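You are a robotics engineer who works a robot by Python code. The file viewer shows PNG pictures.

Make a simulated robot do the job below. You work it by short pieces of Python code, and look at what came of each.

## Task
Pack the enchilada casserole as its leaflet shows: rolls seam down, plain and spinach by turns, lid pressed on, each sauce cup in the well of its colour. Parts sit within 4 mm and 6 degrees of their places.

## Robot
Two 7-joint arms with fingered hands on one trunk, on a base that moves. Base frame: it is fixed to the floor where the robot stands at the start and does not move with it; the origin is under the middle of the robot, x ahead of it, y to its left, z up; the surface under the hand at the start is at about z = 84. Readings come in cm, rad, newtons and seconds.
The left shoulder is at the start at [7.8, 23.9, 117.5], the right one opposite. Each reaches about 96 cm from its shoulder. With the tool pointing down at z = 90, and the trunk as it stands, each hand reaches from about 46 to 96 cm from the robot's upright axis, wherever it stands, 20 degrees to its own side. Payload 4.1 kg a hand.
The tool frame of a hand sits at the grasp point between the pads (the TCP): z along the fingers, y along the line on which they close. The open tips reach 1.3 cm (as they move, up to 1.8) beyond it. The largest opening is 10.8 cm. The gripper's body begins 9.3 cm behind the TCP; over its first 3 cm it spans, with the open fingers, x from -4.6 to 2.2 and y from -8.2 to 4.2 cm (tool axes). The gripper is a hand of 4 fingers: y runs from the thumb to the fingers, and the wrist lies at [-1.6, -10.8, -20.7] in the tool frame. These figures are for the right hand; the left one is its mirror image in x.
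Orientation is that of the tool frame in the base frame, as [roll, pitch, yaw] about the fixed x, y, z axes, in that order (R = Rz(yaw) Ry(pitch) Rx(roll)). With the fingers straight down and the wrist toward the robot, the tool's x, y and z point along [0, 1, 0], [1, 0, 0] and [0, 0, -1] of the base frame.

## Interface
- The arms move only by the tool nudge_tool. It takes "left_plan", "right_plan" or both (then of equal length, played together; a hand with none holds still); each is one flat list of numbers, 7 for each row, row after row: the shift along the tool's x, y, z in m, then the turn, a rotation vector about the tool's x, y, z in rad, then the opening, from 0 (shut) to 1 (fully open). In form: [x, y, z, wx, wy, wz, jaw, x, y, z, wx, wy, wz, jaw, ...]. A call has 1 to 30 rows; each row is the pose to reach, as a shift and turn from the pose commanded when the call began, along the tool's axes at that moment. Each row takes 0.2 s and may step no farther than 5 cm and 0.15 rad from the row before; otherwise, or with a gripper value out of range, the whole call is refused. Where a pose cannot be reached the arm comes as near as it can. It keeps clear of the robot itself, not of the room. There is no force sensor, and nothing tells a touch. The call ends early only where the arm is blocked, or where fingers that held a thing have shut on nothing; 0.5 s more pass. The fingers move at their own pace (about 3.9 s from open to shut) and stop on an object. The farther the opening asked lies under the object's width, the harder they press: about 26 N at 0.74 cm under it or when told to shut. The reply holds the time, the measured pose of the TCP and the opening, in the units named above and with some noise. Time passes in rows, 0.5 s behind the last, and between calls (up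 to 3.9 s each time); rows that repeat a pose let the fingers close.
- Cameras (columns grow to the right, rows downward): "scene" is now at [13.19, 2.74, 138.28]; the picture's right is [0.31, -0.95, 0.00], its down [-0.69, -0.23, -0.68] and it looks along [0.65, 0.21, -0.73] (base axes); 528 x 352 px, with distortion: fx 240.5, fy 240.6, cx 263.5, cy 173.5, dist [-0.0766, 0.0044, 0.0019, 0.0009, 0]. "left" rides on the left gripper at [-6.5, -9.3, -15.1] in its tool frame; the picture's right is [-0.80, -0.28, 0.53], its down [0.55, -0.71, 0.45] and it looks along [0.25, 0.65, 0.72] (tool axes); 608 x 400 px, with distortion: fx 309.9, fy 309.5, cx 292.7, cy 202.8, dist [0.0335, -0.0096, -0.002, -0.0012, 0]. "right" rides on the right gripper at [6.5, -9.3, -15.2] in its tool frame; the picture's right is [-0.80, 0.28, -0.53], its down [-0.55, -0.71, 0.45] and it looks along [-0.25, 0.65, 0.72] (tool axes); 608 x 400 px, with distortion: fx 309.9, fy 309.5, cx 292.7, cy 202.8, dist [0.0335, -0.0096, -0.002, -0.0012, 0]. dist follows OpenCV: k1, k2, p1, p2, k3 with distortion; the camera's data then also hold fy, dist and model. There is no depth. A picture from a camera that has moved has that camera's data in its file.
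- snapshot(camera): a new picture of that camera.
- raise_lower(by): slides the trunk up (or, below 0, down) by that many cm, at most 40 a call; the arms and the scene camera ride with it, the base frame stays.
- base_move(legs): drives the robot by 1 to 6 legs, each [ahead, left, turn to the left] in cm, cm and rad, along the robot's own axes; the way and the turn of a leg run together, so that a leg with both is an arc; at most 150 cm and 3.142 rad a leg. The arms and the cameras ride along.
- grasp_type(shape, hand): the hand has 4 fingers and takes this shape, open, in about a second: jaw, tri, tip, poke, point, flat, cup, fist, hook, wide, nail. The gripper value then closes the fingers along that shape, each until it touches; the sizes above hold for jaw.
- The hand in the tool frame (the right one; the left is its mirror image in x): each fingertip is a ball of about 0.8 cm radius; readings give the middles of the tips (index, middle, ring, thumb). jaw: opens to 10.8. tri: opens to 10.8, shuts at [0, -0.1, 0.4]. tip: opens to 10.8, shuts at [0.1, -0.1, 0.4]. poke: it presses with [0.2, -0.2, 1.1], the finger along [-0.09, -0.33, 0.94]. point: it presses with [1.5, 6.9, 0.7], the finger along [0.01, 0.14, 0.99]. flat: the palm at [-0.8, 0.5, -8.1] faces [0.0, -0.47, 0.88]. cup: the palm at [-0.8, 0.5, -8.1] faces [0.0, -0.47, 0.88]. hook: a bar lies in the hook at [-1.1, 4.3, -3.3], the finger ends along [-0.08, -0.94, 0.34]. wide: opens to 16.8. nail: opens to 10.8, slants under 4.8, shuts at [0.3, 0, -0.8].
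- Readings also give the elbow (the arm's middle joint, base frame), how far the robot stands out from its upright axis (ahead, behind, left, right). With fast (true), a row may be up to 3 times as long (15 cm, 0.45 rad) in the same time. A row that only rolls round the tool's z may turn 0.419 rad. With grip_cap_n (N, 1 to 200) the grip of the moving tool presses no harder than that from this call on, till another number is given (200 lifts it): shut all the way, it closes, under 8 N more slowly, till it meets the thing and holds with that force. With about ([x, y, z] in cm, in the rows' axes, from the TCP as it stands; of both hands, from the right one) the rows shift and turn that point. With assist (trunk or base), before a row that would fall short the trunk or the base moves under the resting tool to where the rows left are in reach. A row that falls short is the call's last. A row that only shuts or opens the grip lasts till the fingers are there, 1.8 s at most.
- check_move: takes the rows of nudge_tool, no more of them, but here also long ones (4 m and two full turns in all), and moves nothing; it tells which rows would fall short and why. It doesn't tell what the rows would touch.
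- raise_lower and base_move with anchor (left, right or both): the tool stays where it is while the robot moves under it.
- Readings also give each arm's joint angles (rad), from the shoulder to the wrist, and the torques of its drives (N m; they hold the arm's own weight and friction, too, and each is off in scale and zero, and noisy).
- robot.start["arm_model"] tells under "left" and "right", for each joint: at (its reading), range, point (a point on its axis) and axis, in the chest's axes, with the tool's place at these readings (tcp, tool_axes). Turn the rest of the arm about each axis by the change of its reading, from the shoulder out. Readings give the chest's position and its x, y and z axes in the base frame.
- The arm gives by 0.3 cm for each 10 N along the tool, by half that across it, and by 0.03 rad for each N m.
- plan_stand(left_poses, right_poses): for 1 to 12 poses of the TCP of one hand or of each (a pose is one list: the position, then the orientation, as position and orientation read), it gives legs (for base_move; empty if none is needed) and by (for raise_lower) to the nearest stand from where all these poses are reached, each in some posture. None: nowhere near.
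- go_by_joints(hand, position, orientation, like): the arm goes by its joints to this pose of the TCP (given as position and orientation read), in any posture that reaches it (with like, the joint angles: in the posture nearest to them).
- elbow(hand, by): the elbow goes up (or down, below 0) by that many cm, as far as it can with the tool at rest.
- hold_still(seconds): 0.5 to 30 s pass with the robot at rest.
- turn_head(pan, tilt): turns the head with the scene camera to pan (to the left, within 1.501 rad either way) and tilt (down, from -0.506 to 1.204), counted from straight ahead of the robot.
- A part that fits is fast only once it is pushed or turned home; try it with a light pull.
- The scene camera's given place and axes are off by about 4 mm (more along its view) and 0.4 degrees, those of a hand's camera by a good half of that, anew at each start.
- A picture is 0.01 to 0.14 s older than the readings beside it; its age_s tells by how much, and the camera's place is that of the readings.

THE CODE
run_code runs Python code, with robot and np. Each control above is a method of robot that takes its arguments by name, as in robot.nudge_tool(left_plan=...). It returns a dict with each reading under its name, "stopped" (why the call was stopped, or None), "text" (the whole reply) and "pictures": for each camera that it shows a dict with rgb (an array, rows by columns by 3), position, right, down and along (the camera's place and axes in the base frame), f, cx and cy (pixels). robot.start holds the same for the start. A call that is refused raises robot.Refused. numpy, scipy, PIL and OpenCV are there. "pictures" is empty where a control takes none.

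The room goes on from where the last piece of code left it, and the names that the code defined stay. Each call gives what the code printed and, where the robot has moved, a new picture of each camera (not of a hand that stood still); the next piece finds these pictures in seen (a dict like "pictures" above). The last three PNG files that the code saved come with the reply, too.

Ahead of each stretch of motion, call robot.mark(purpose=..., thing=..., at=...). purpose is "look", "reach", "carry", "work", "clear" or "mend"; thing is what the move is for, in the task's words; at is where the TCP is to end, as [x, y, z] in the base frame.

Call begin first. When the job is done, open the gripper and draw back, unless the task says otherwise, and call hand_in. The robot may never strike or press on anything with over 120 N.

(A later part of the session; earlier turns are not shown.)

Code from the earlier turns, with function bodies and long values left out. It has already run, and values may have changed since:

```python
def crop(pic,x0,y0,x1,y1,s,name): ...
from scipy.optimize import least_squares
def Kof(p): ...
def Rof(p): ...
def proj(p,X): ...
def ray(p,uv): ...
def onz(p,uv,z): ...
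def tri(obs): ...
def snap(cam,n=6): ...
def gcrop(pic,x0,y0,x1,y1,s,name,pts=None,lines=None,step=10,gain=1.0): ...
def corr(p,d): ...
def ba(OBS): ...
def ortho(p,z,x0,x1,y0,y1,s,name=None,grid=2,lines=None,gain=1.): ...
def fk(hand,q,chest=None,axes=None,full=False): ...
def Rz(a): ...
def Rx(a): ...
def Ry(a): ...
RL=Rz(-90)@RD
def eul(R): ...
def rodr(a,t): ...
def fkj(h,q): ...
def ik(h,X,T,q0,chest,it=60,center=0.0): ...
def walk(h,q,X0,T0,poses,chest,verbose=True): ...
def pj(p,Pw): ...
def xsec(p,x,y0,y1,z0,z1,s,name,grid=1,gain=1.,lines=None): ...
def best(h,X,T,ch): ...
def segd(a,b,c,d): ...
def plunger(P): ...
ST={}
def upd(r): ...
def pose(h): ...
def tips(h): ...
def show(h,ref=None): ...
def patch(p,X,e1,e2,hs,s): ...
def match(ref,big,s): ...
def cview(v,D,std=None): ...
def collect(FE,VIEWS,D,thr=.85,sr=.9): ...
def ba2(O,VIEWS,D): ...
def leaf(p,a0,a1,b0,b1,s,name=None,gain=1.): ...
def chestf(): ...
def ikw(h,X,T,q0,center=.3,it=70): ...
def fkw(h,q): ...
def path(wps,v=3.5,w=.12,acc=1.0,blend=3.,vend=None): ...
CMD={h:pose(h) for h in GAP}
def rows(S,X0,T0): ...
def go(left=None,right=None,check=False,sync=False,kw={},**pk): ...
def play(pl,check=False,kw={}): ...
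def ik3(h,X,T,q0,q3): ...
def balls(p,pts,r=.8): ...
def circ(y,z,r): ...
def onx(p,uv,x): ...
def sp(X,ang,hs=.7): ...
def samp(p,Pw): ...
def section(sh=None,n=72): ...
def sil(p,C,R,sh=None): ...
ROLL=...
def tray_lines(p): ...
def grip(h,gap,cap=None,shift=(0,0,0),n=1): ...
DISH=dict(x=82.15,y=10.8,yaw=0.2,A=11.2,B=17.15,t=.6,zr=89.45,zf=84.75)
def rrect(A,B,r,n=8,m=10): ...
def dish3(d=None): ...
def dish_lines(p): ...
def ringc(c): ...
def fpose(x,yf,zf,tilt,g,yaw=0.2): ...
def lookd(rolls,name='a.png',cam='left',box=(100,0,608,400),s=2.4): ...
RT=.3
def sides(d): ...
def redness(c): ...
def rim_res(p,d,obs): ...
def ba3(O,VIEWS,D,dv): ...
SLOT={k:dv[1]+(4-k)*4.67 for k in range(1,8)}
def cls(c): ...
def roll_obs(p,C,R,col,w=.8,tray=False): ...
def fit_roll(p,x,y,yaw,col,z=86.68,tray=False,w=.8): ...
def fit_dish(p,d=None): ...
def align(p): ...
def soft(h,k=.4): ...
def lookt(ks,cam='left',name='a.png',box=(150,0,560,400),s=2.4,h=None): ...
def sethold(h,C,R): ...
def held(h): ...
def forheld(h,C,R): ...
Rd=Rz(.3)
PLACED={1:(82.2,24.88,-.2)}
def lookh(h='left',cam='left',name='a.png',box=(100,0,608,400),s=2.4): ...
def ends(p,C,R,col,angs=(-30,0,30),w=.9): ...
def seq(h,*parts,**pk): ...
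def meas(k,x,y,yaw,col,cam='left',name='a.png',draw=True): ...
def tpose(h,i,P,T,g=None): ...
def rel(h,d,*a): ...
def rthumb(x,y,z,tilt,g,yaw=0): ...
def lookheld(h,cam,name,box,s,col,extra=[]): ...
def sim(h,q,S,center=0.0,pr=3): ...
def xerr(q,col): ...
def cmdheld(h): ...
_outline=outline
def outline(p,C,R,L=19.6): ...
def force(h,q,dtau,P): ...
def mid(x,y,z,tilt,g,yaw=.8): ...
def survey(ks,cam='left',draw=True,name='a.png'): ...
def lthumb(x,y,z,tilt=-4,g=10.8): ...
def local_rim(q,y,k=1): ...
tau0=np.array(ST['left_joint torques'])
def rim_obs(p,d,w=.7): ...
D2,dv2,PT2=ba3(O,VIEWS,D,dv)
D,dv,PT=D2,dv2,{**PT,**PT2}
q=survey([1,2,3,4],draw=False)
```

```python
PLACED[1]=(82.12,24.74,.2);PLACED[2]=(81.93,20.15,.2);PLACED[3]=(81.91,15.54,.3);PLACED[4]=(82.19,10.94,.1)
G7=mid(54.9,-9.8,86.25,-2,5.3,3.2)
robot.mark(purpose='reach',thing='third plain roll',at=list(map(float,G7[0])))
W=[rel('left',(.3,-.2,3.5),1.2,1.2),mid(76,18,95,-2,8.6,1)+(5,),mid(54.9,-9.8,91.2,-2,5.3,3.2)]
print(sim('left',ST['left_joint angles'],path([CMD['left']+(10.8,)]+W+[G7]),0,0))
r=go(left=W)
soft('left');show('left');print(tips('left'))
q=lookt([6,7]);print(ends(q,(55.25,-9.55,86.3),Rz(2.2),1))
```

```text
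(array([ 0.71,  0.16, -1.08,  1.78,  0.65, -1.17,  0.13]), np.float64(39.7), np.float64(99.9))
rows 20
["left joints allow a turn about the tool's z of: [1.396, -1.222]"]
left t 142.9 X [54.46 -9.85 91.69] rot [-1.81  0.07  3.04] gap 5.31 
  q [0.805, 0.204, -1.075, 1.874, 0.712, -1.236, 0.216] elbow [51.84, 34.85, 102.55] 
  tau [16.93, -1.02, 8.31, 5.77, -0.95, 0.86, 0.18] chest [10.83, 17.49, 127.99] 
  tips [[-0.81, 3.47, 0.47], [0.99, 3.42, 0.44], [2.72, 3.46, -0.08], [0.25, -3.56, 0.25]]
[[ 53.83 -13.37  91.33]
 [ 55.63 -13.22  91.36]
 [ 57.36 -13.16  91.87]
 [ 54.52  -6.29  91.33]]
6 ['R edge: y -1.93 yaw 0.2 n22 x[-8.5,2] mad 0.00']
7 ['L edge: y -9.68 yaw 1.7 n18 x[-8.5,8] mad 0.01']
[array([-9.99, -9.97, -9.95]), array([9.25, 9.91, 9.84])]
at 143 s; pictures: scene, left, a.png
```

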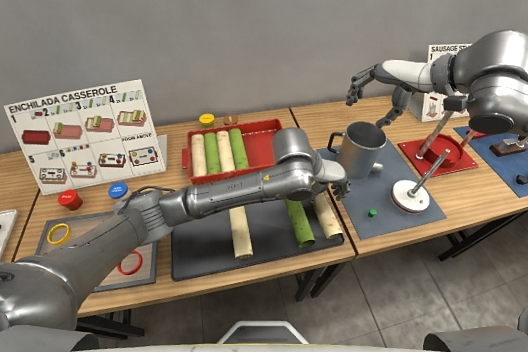

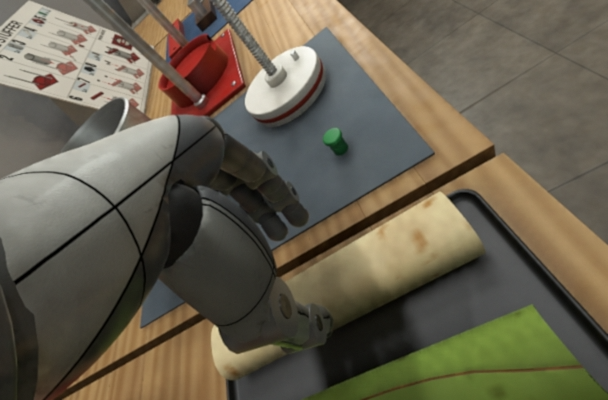

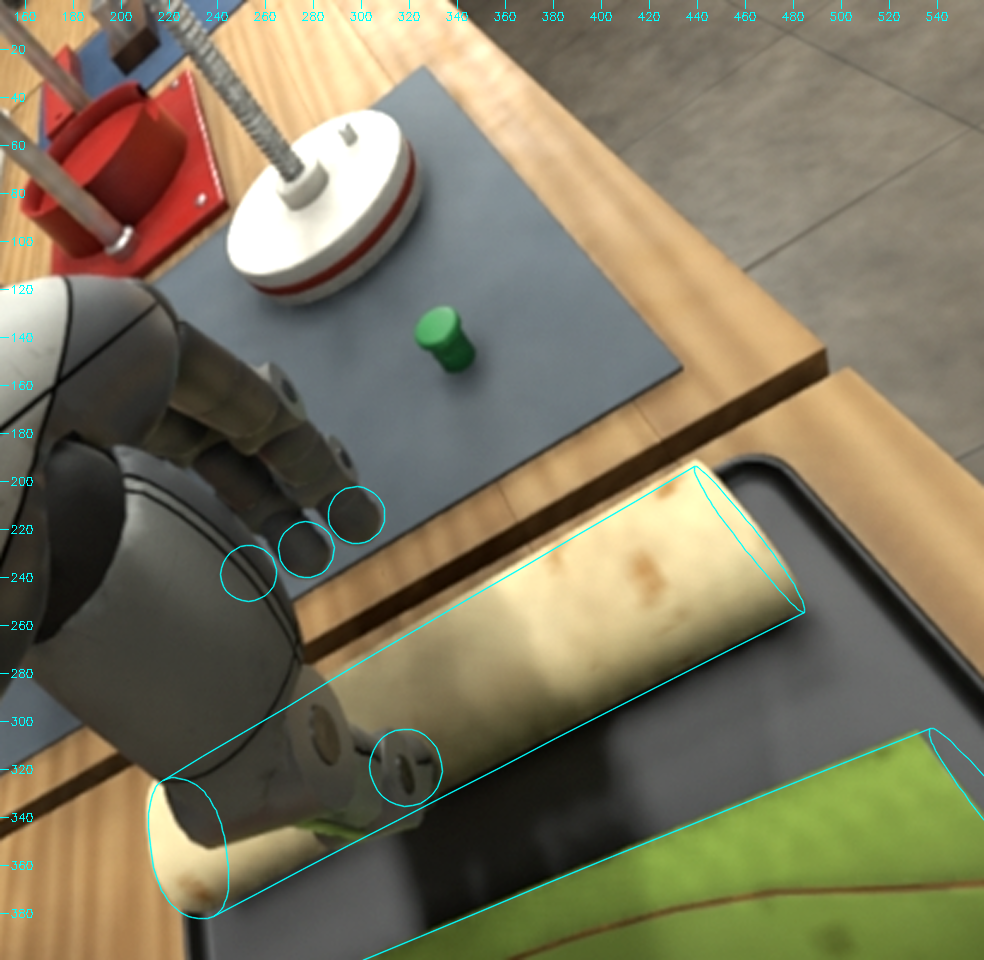

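```python
S=seq('left',[mid(54.9,-9.95,86.25,-2,5.3,3.0)+(1,1.2)],acc=.6)
X,T,_=S[-1];S+=[(X+[0,.2,0],T,0)]*3
r=play({'left':S},kw=dict(grip_cap_n=14))
show('left');print(tips('left'))
ROLL[7]=[55.2,-9.65,2]
q=lookt([6,7]);print(ends(q,(55.2,-9.65,86.3),Rz(2.),1))
```

```text
rows 9
["left joints allow a turn about the tool's z of: [1.92, -1.047]"]
left t 145.2 X [54.73 -9.75 86.53] rot [-1.81 -0.05  2.92] gap 4.14 
  q [0.745, 0.199, -1.121, 1.789, 0.668, -1.138, 0.162] elbow [49.91, 35.16, 100.81] 
  tau [16.76, -1.73, 8.14, 6.23, -0.97, 1.13, 0.18] chest [10.84, 17.5, 127.99] 
  tips [[-0.78, 2.69, 0.39], [1.0, 2.8, 0.37], [2.73, 2.83, 0.03], [0.25, -2.93, 0.31]]
[[ 54.09 -12.49  86.23]
 [ 55.87 -12.51  86.25]
 [ 57.6  -12.44  86.59]
 [ 54.83  -6.82  86.13]]
6 ['R edge: y -1.84 yaw 0.4 n25 x[-8.5,3.5] mad 0.01']
7 ['L edge: y -9.52 yaw 2.5 n16 x[-8.5,8.5] mad 0.01', 'R edge: y -9.70 yaw 2.5 n15 x[-8.5,0.5] mad 0.01']
[array([-9.74, -9.75, -9.74]), array([10.16, 10.18, 10.25])]
at 145 s; pictures: scene, left, a.png
```

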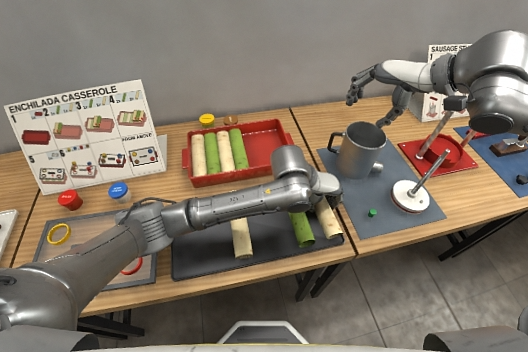

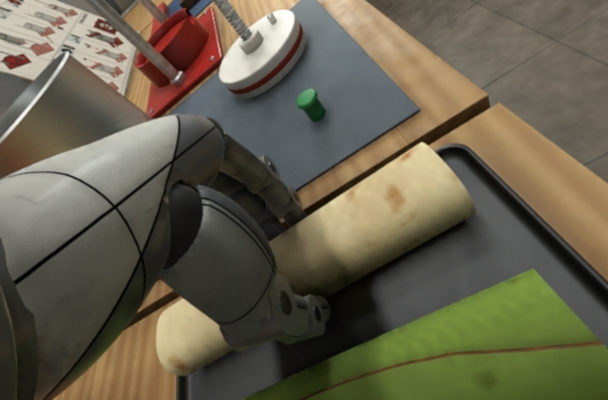

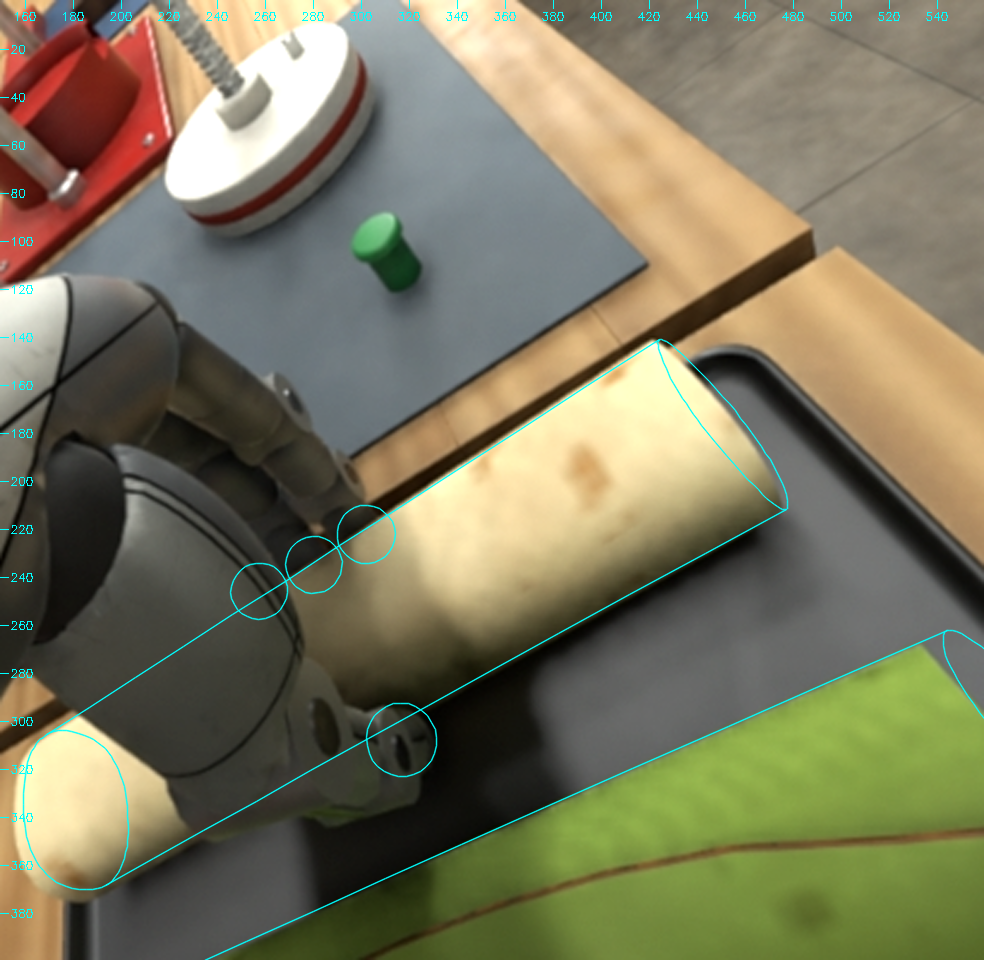

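```python
sethold('left',(55.38,-9.62,86.3),Rz(2.5))
robot.mark(purpose='carry',thing='third plain roll',at=list(map(float,forheld('left',(82.1,1.7,86.65),Rd)[0])))
r=go(left=[forheld('left',(55.5,-9.6,90.8),Rz(2.4))+(1.8,1.4),forheld('left',(60,-4.5,94.3),Rd)+(4,),forheld('left',(79.5,1.5,94.3),Rd)+(3,),forheld('left',(82.1,1.7,92.2),Rd)],acc=.8)
soft('left');show('left');print(held('left')[0])
q=lookh();dx=xerr(q,1);print(dx)
C,R=held('left');print(fit_roll(align(q),C[0],C[1],.3,1,C[2]))
qs=corr(snap('scene',5),D['scene']);xsec(qs,82.5,-10,14,84,104,40,'b.png',gain=1.3,lines=[circ(t[1],t[2],.8) for t in tips('left')])
```

```text
rows 16
["left joints allow a turn about the tool's z of: [0.524, -2.793]"]
left t 148.9 X [81.47  1.63 92.44] rot [-1.87 -0.13  0.86] gap 3.95 
  q [1.033, 0.387, -0.831, 1.248, 1.333, -1.115, -0.55] elbow [58.47, 38.08, 112.04] 
  tau [25.67, 5.74, 9.26, 4.71, -0.42, 1.02, 0.16] chest [10.99, 17.65, 127.91] 
  tips [[-0.93, 2.71, 0.43], [1.01, 2.73, 0.4], [2.73, 2.83, 0.03], [0.25, -2.93, 0.31]]
[82.12  1.74 92.21]
dish (array([82.05, 10.63,  0.41]), array([ 0, 11,  0,  5]))
ends [array([  nan, -9.94, -9.98]), array([ nan, 9.53, 9.61])]
-0.12063945059800574
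['L edge: y 1.96 yaw 0.3 n15 x[-8.5,8.5] mad 0.01', 'R edge: y 1.84 yaw 0.3 n14 x[-8.5,-1] mad 0.00']
at 149 s; pictures: scene, left, a.png, b.png
```

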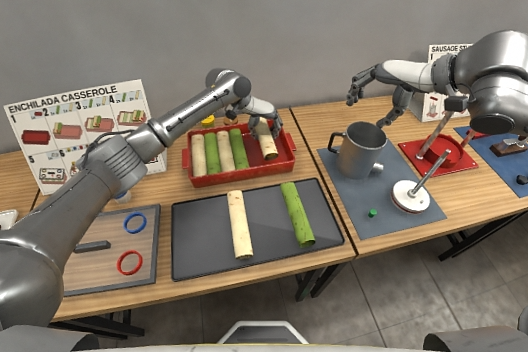

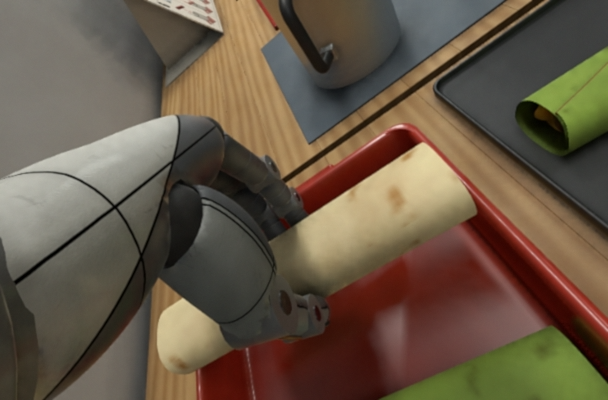

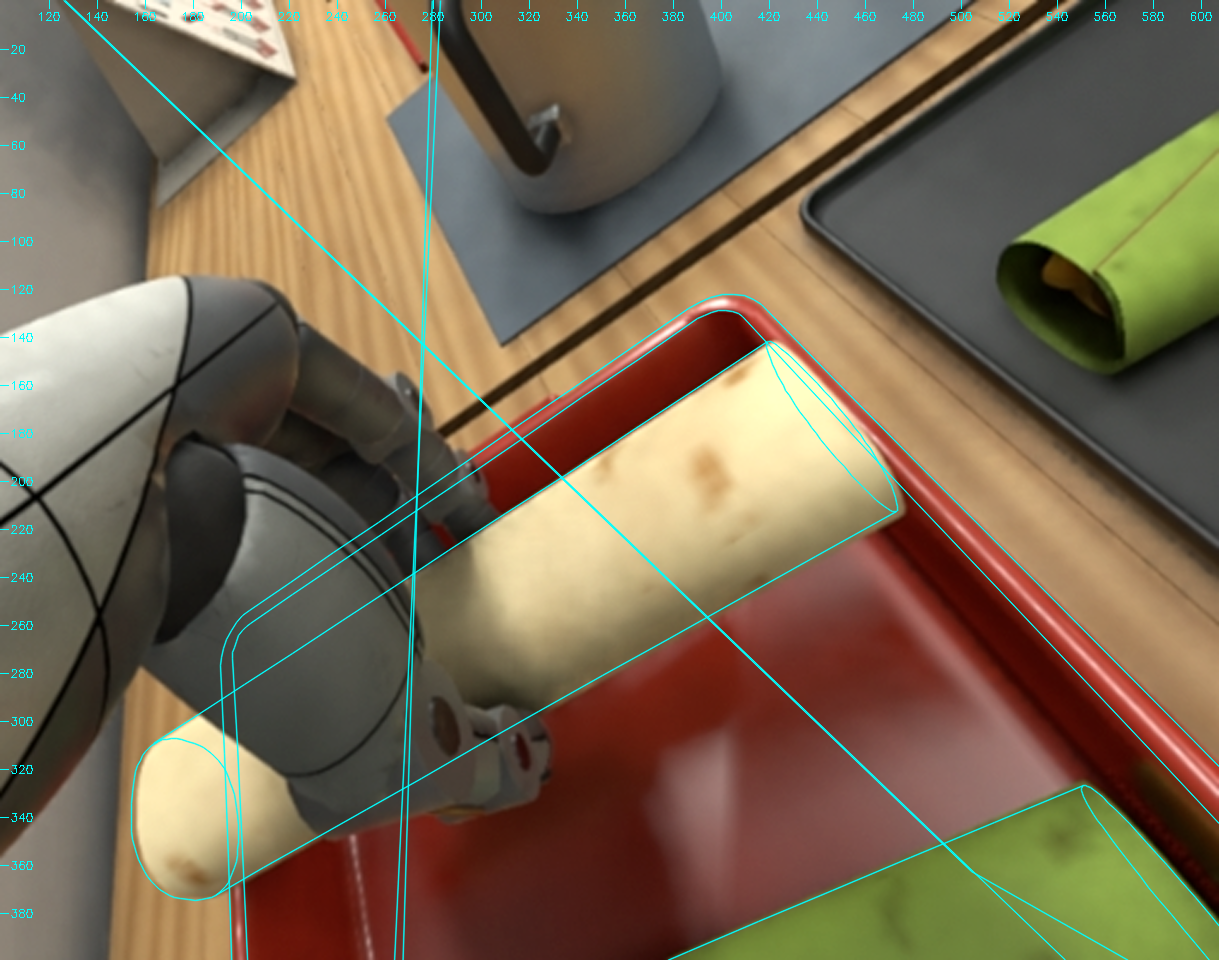

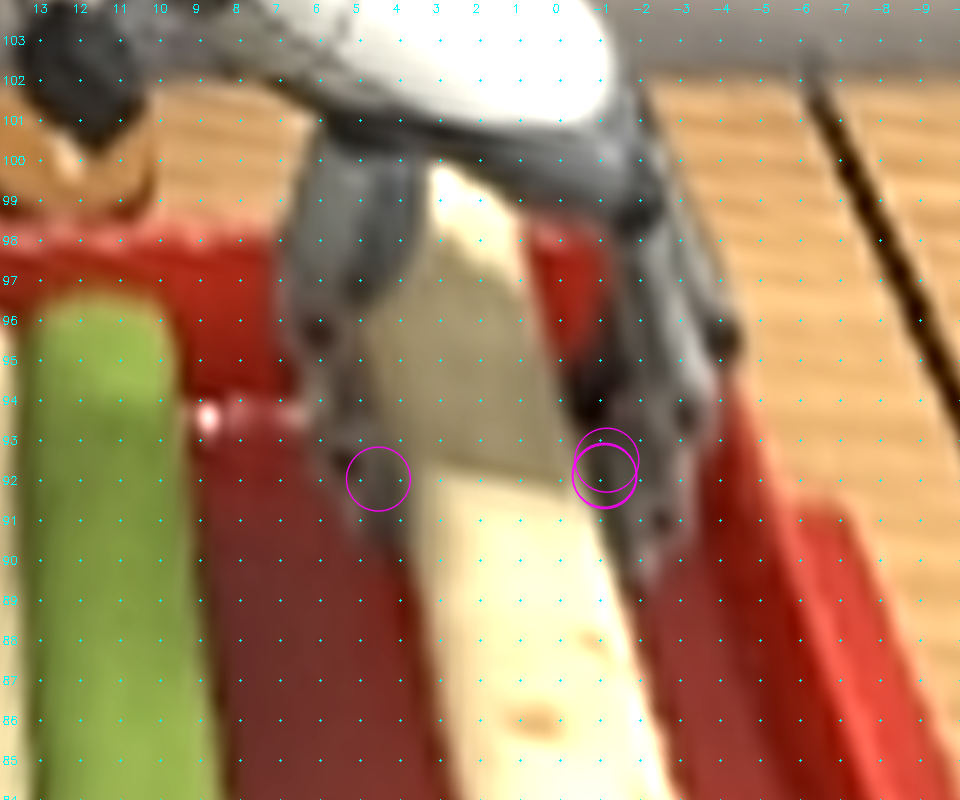

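```python
def outline(p,C,R,L=19.6):
    for s in(-1,0,1):
        d=np.array(C,float)+s*R[:,0]*L/2-p['position']
        if d@p['along']/np.linalg.norm(d)<.55: return []
    return _outline(p,C,R,L)
def th(x,y,z,tilt,g,yaw=.8):
    T=Rz(yaw)@Rx(tilt)@RL
    return np.array([x,y,z])-T@np.array([0.3+(g-5)*.07,-(g/2+.8),0.27]),T,g
xc=cmdheld('left')[0]+.08
r=play({'left':seq('left',[forheld('left',(xc,1.6,86.62),Rd)+(1,1.2)],('g',5.1,1))})
robot.mark(purpose='work',thing='third plain roll',at=list(map(float,th(82.1,SLOT[7]+3.0,86.5,-27,8)[0])))
r=go(left=[th(82.1,5.3,86.5,-27,8)],w=.1)
soft('left');show('left');print(tips('left'))
PLACED[7]=(82.1,1.7,.3)
q=survey([7,4]);survey([7],'scene',name='b.png');
```

```text
rows 7
["left joints allow a turn about the tool's z of: [0.349, -2.618]"]
rows 8
["left joints allow a turn about the tool's z of: [0.524, -2.443]"]
left t 154.0 X [81.75  1.17 88.95] rot [-27.08  -0.06   1.  ] gap 8.23 
  q [0.827, 0.356, -0.588, 1.176, 1.611, -0.934, -1.007] elbow [54.57, 40.08, 105.88] 
  tau [23.87, 5.23, 7.22, 6.19, 0.3, 0.6, 0.2] chest [10.96, 17.66, 127.91] 
  tips [[-0.94, 4.78, 0.48], [0.88, 4.71, 0.44], [2.89, 4.82, 0.03], [0.52, -4.7, 0.34]]
[[80.89 -3.32 90.7 ]
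 [82.71 -3.21 90.7 ]
 [84.72 -3.09 91.11]
 [82.19  5.21 86.51]]
rim obs [0 0 0 7]
7 slot -3.18 ['R edge: y 1.71 yaw 0.4 n22 x[-'] dx near [0.01 0.03 0.03] far [  nan -0.07 -0.05]
4 slot 10.83 ['R edge: y 10.97 yaw 0.4 n13 x['] dx near [nan nan nan] far [nan nan nan]
rim obs [0 0 3 6]
7 slot -3.18 ['L edge: y 1.74 yaw -0.4 n14 x[', 'R edge: y 1.69 yaw -0.1 n9 x[-'] dx near [  nan -0.09   nan] far [nan nan nan]
at 154 s; pictures: scene, left, a.png, b.png
```

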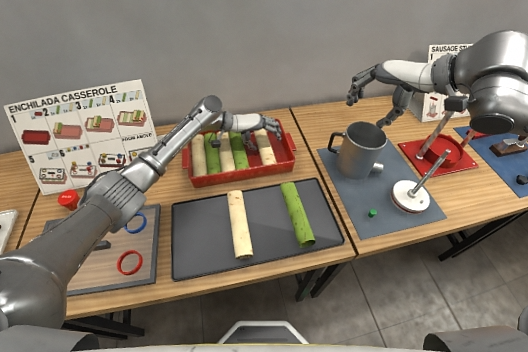

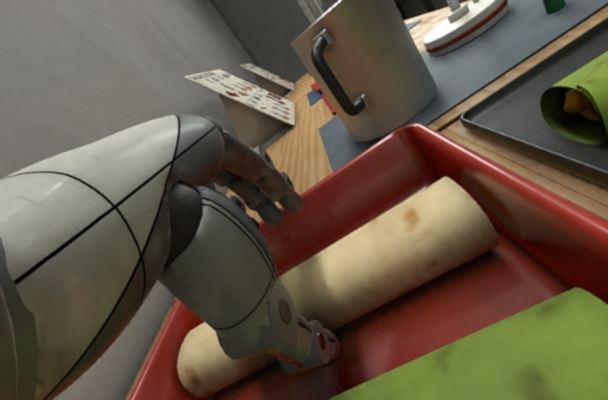

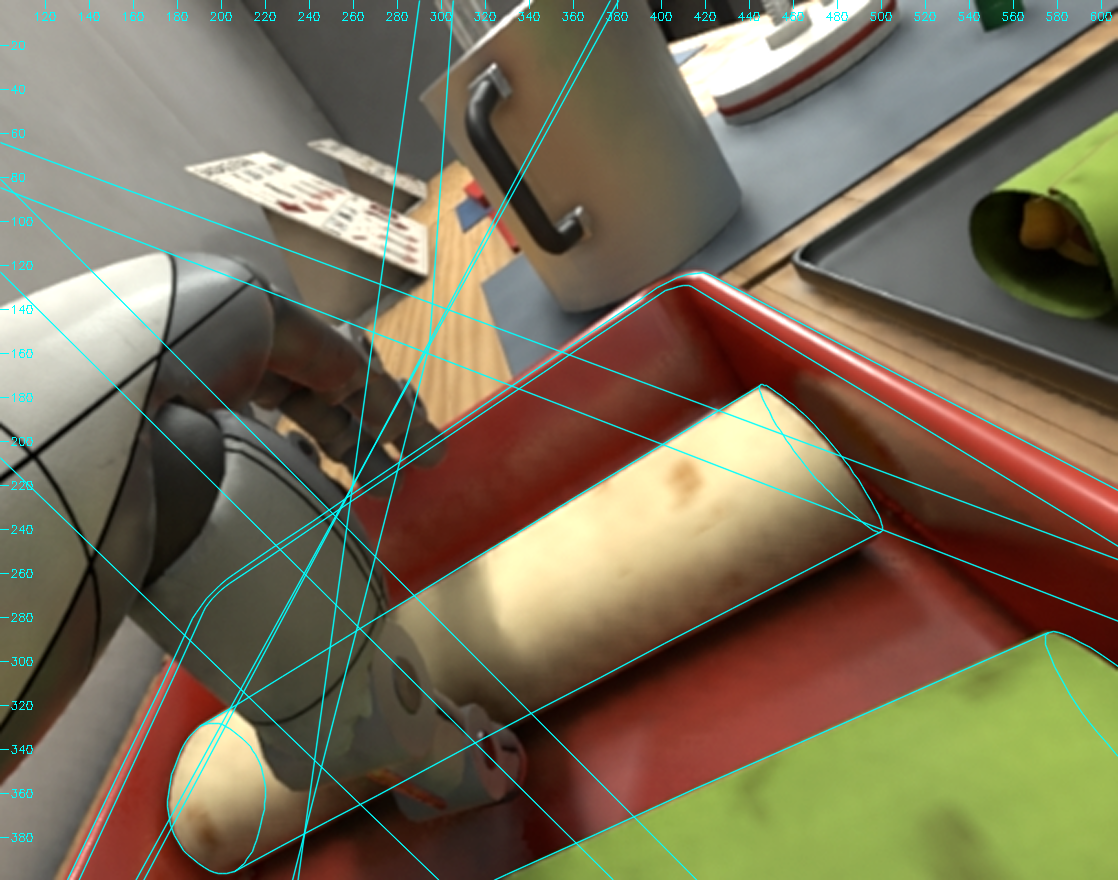

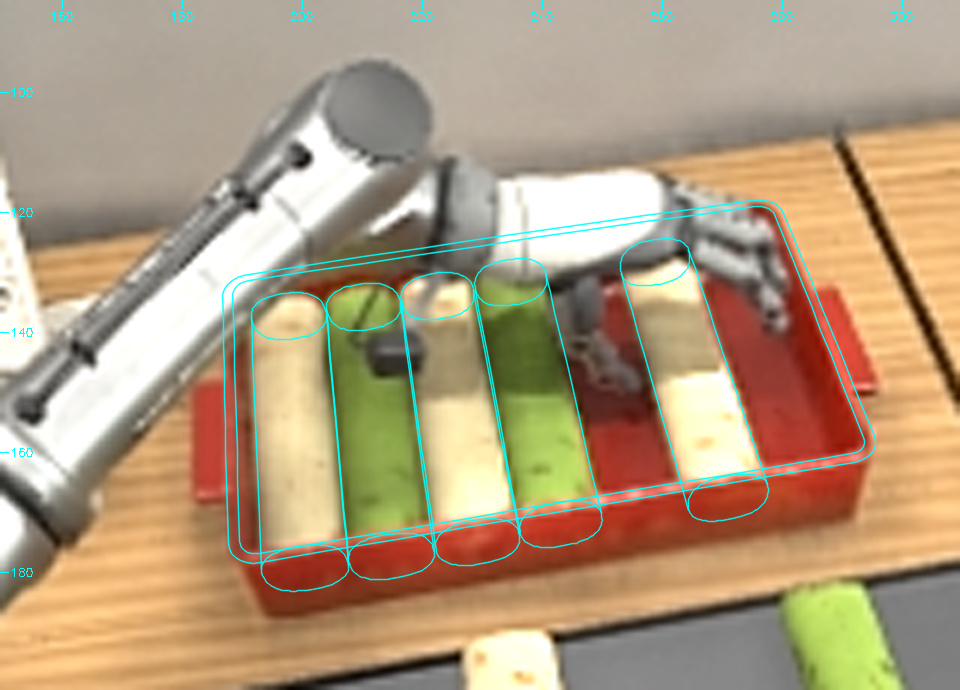

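```python
def dish_lines(p):
    out=[]
    for l in dish3():
        d=l-p['position'];ok=(d@p['along'])/np.linalg.norm(d,axis=1)>.6
        uv=proj(p,l);idx=np.where(ok)[0];segs=np.split(idx,np.where(np.diff(idx)>1)[0]+1)
        if len(segs)>1 and ok[0] and ok[-1]: segs=[np.r_[segs[-1],segs[0]]]
        out.append(uv[max(segs,key=len)] if len(idx) else np.zeros((1,2)))
    return out
r=go(left=[th(81.95,4.85,86.5,-30,8)+(.2,.8),th(81.96,2.5,86.5,-30,8)+(1,.7)],acc=.3)
print(tips('left'))
PLACED[7]=(82.1,-.55,.3)
q=survey([7,4],draw=False);survey([7],'scene',draw=False);survey([7],'right',draw=False);
```

```text
rows 9
["left joints allow a turn about the tool's z of: [0.524, -2.094]"]
[[80.69 -5.87 91.14]
 [82.51 -5.75 91.15]
 [84.52 -5.61 91.57]
 [82.01  2.76 86.51]]
rim obs [0 0 0 4]
7 slot -3.18 ['R edge: y -0.48 yaw 1.1 n23 x['] dx near [0.22 0.24 0.22] far [ nan 0.13 0.29]
4 slot 10.83 [] dx near [nan nan nan] far [nan nan nan]
rim obs [0 0 3 3]
7 slot -3.18 ['L edge: y -0.33 yaw 0.7 n6 x[-', 'R edge: y -0.39 yaw 1.4 n27 x['] dx near [nan nan nan] far [nan nan nan]
rim obs [ 0  0 14  0]
7 slot -3.18 ['L edge: y -0.45 yaw 1.1 n16 x[', 'R edge: y -0.47 yaw 1.4 n20 x['] dx near [ 0.07 -0.08  0.11] far [nan nan nan]
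at 156 s; pictures: scene, left
```

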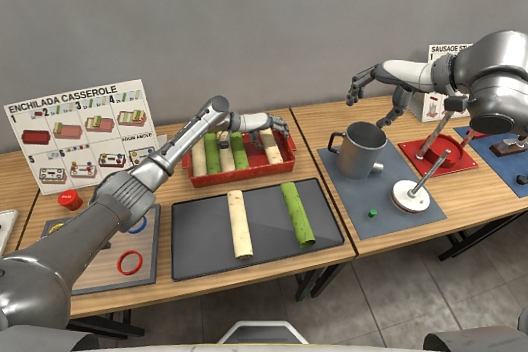

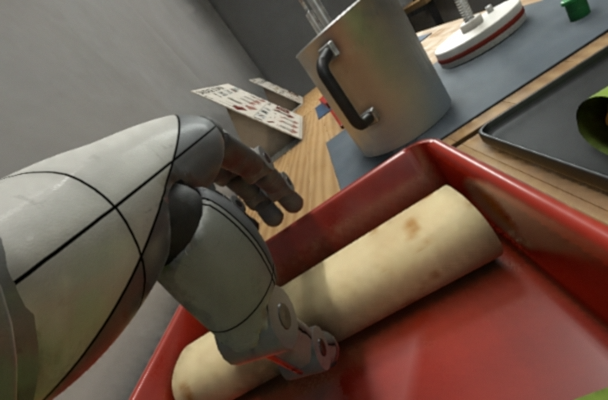

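```python
import inspect
def rim_obs(p,d,w=.7):
    out=[]
    for k,(o,n,t,h) in enumerate(sides(d)):
        v=o-p['position'];m=np.cross(v,t);m/=np.linalg.norm(m);m*=np.sign(m@n)
        if m[2]<0: continue
        ss=np.arange(-h,h,.5);us=np.linspace(-w,w,41)*max(1,np.linalg.norm(v)/45)
        Pw=o+RT*m+ss[:,None,None]*t+us[None,:,None]*m
        c,ok=samp(p,Pw);cand=[]
        for i in range(len(ss)):
            if not ok[i].all(): continue
            a=c[i,0:5].mean(0);b=c[i,-8:].mean(0)
            if not(a[0]>1.8*a[1] and a[0]>40 and 1.1<b[0]/b[1]<1.5 and 1.15<b[1]/b[2]<1.9 and b[0]>55): continue
            f=c[i,:,0]-2*c[i,:,1]+c[i,:,2]
            f=np.convolve(f,[.25,.5,.25],'same');lo=f[-8:-1].mean()
            js=np.where(f[:-1]>lo+35)[0]
            if not len(js): continue
            j=js.max();hi=np.median(f[max(1,j-8):j+1]);th=(hi+lo)/2
            j=np.where(f[:-1]>th)[0].max()
            if j>=len(us)-3 or j<8: continue
            if c[i,max(0,j-8):j+10,0].max()>225 or c[i,max(0,j-2):j+10,2].max()>b[2]+55: continue
            u=us[j]+(us[1]-us[0])*(f[j]-th)/(f[j]-f[j+1]);cand.append((ss[i],u))
        if len(cand)<3: continue
        cand=np.array(cand);s=least_squares(lambda k_:np.r_[k_[0]+k_[1]*cand[:,0]-cand[:,1],k_[1]*.5],[np.median(cand[:,1]),0],loss='cauchy',f_scale=.04)
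        for (si,u),e in zip(cand,s.fun):
            if abs(e)<.1*max(1,np.linalg.norm(v)/45): out.append((k,proj(p,o+(RT+u)*m+si*t)[0]))
    return out
q=survey([7,4]);print(local_rim(q,-.5),local_rim(q,3,0))
```

```text
rim obs [ 0  0  0 10]
7 slot -3.18 ['R edge: y -0.48 yaw 1.1 n23 x['] dx near [0.23 0.24 0.22] far [ nan 0.14 0.3 ]
4 slot 10.83 [] dx near [nan nan nan] far [nan nan nan]
nan nan
at 156 s; pictures: a.png
```

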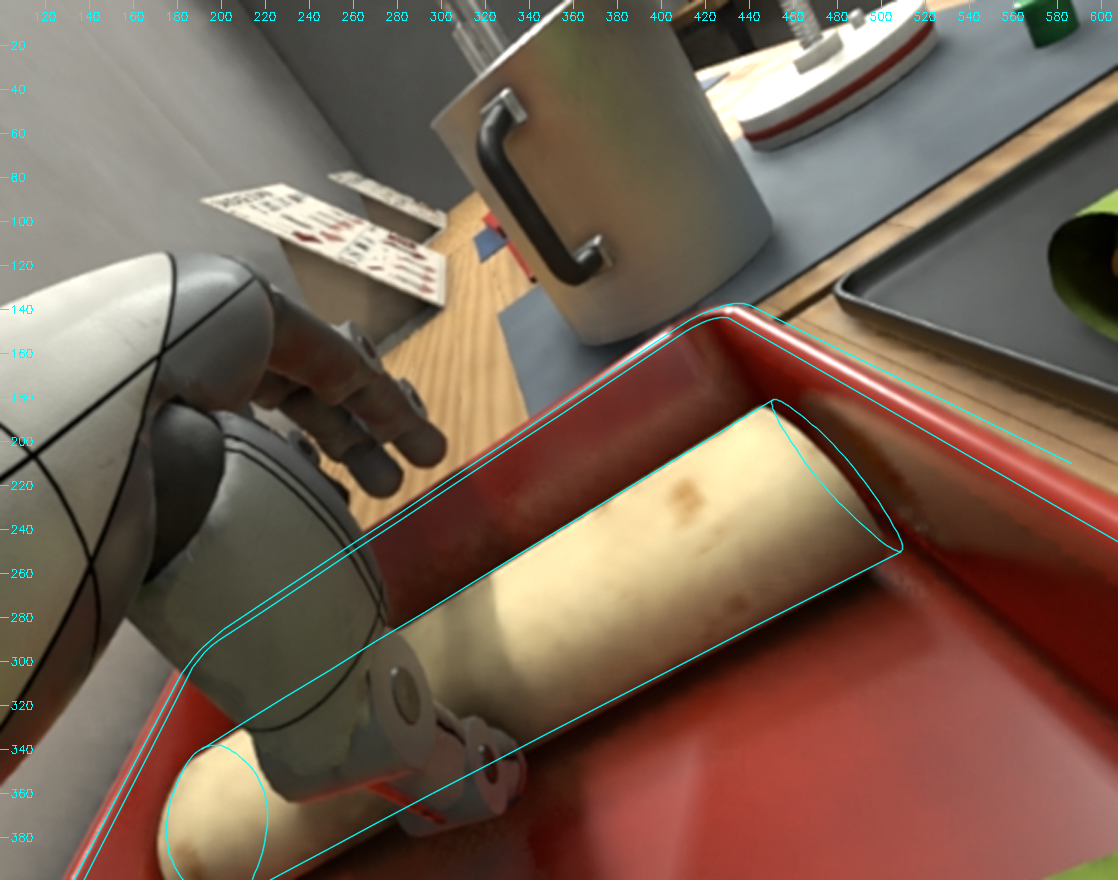

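```python
import inspect
show('left');print(tips('left'))
q=meas(7,82.1,-0.46,1.2,1,'left','a.png')
q2=meas(7,82.1,-0.46,1.2,1,'right','b.png')
q3=meas(7,82.1,-0.46,1.2,1,'scene','c.png')
```

```text
left t 156.1 X [81.57 -1.47 89.17] rot [-30.    -0.53   0.88] gap 7.93 
  q [0.838, 0.304, -0.569, 1.131, 1.625, -0.908, -1.054] elbow [54.56, 38.29, 105.22] 
  tau [23.71, 5.0, 6.7, 6.94, 0.4, 0.78, 0.19] chest [10.96, 17.66, 127.91] 
  tips [[-0.94, 4.78, 0.48], [0.88, 4.71, 0.44], [2.89, 4.82, 0.03], [0.5, -4.99, 0.19]]
[[80.69 -5.87 91.14]
 [82.51 -5.75 91.15]
 [84.52 -5.61 91.57]
 [82.01  2.76 86.51]]
7 left ['R edge: y -0.46 yaw 1.2 n23 x[-8.5,8.5] mad 0.01'] ends [array([-9.68, -9.65, -9.66]), array([  nan, 10.08, 10.14])]
7 right ['L edge: y -0.46 yaw 1.3 n24 x[-8.5,6] mad 0.02', 'R edge: y -0.49 yaw 1.4 n25 x[-8,7.5] mad 0.02'] ends [array([-9.81, -9.95, -9.76]), array([nan, nan, nan])]
7 scene ['L edge: y -0.30 yaw 1.0 n6 x[-3.5,8] mad 0.04', 'R edge: y -0.39 yaw 1.4 n28 x[-7.5,8] mad 0.06'] ends [array([nan, nan, nan]), array([nan, nan, nan])]
at 156 s; pictures: a.png, b.png, c.png
```

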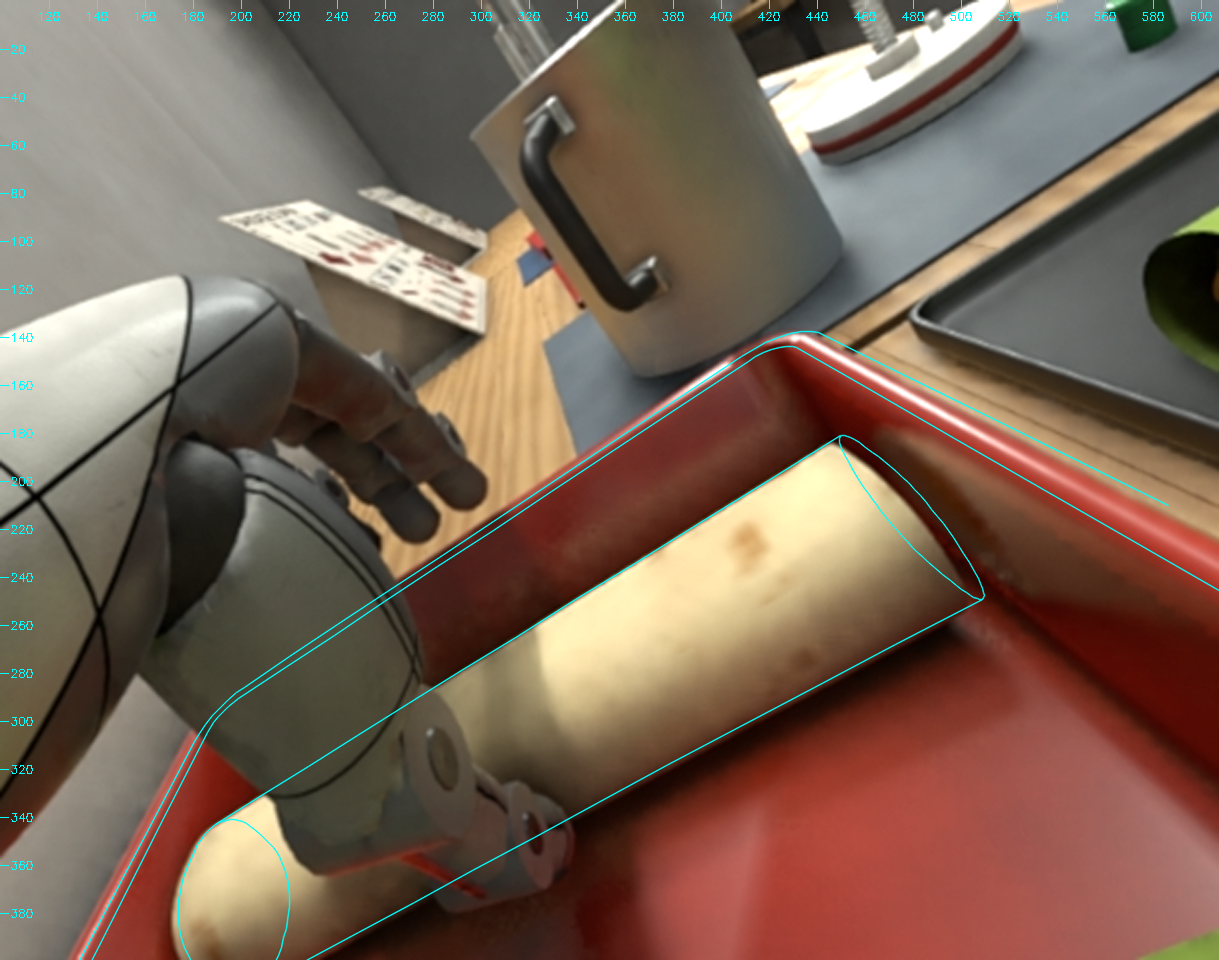

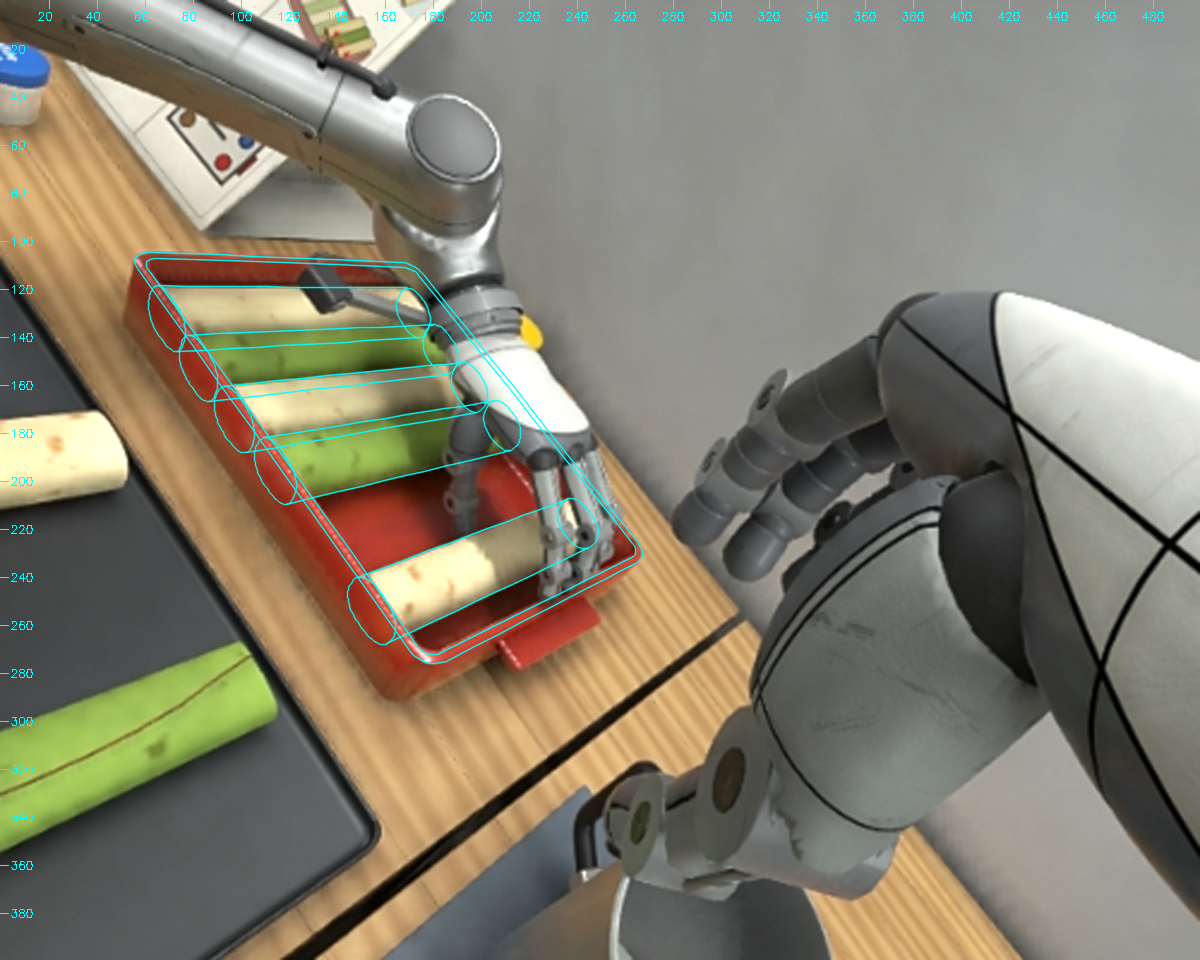

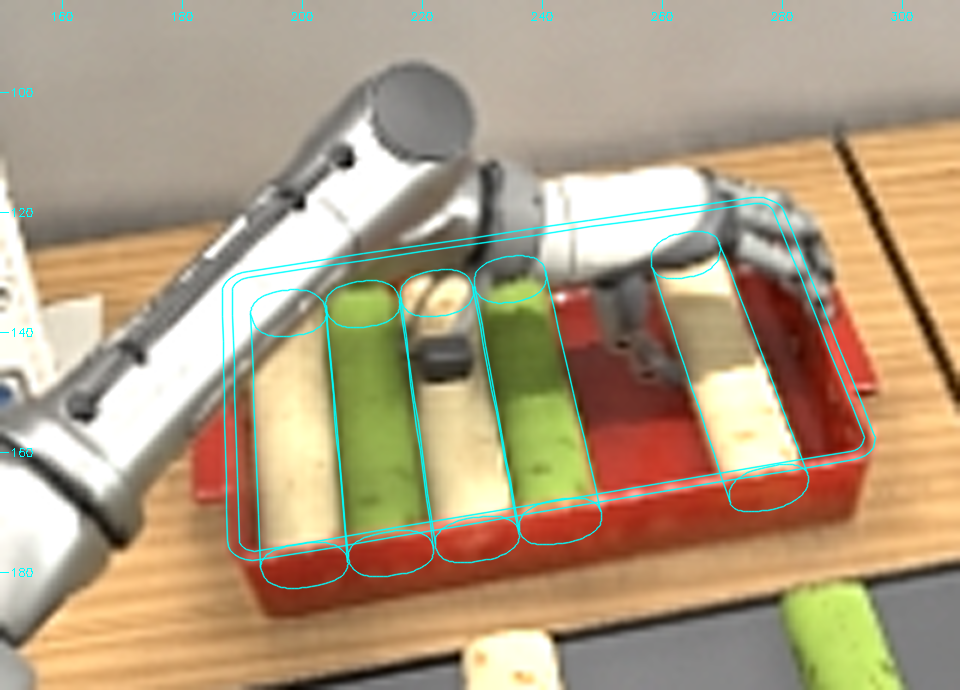

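```python
robot.mark(purpose='work',thing='plain roll, slide it into the right end slot',at=[81.9,-4.2,89.1])
go(left=[th(82.15,2.68,86.5,-30,8)+(.1,.4),th(82.30,2.5,86.5,-30,8)+(.1,.4),th(82.30,0.5,86.5,-30,8)+(0,.45)])
q=meas(7,82.1,-2.45,.5,1,'left','a.png');print(local_rim(q,-2.4))
q2=meas(7,82.1,-2.45,.5,1,'right','b.png');print(local_rim(q2,-2.4))
```

```text
rows 7
["left joints allow a turn about the tool's z of: [0.349, -1.92]"]
7 left ['R edge: y -2.53 yaw -3.6 n23 x[-8.5,8.5] mad 0.01'] ends [array([  nan, -9.88, -9.84]), array([10.19,  9.75,  9.51])]
nan
7 right ['L edge: y -2.48 yaw -4.1 n20 x[-7.5,3.5] mad 0.02'] ends [array([  nan, -9.93, -9.78]), array([nan, nan, nan])]
nan
at 158 s; pictures: scene, left, a.png, b.png
```

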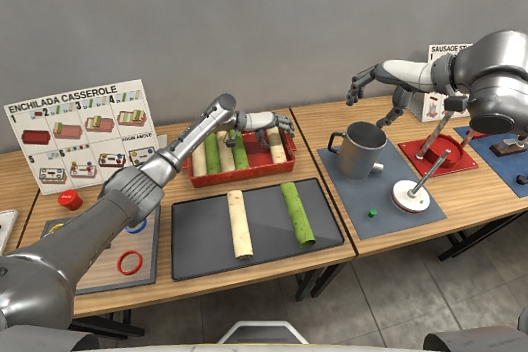

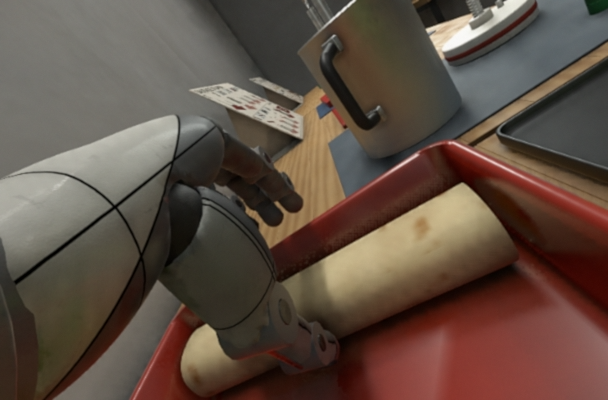

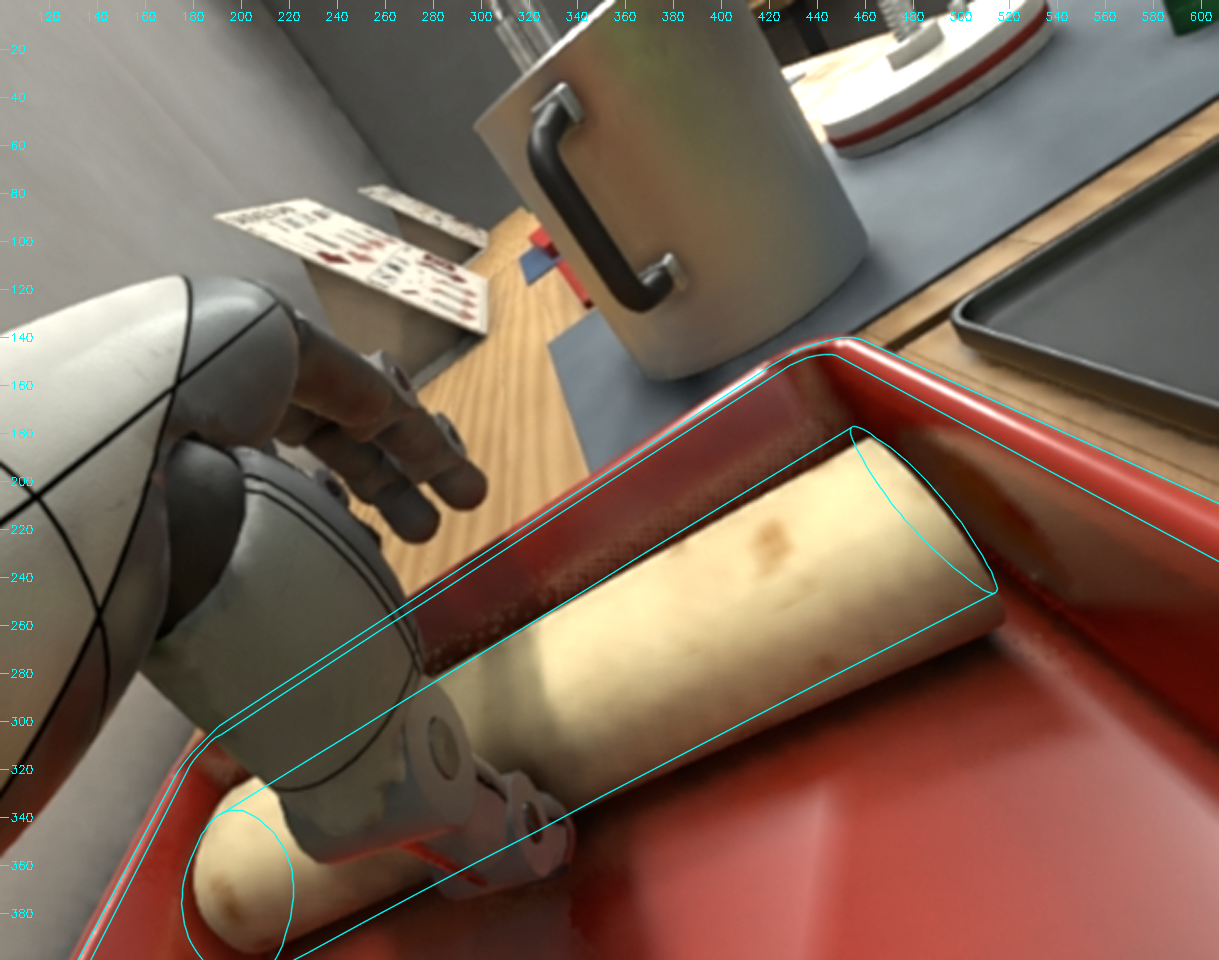

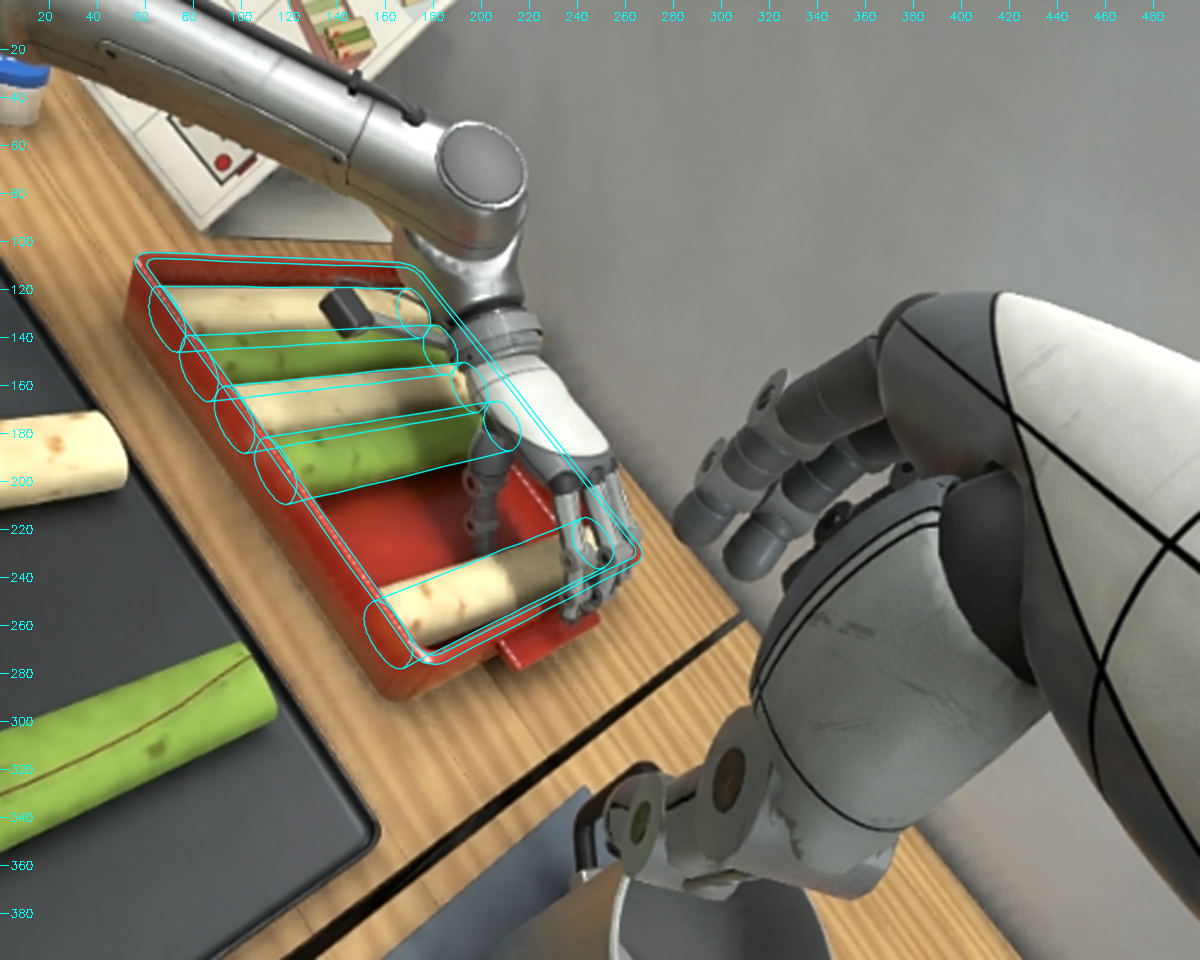

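```python
go(left=[th(82.1,0.72,86.5,-30,8)+(.1,.5),th(81.0,0.72,86.5,-30,8)+(.15,.6),th(81.0,-0.15,86.5,-30,8)+(0,.3)])
q=meas(7,82.13,-3.15,0,1,'left','a.png');print(local_rim(q,-2.4))
q2=meas(7,82.13,-3.15,0,1,'right','b.png');print(local_rim(q2,-2.4))
q3=meas(7,82.13,-3.15,0,1,'scene','c.png')
```

```text
rows 7
["left joints allow a turn about the tool's z of: [0.524, -1.745]"]
7 left ['R edge: y -3.11 yaw -1.4 n22 x[-8.5,8.5] mad 0.01'] ends [array([  nan, -9.93, -9.93]), array([10.21,  9.86,  9.86])]
-0.0
7 right ['L edge: y -3.07 yaw -1.6 n21 x[-8.5,3] mad 0.02'] ends [array([  nan, -9.95, -9.8 ]), array([nan, nan, nan])]
nan
7 scene ['L edge: y -3.31 yaw -0.2 n7 x[-7.5,7.5] mad 0.04', 'R edge: y -3.16 yaw -1.3 n28 x[-8,6] mad 0.06'] ends [array([nan, nan, nan]), array([nan, nan, nan])]
at 160 s; pictures: scene, left, a.png, b.png, c.png
```

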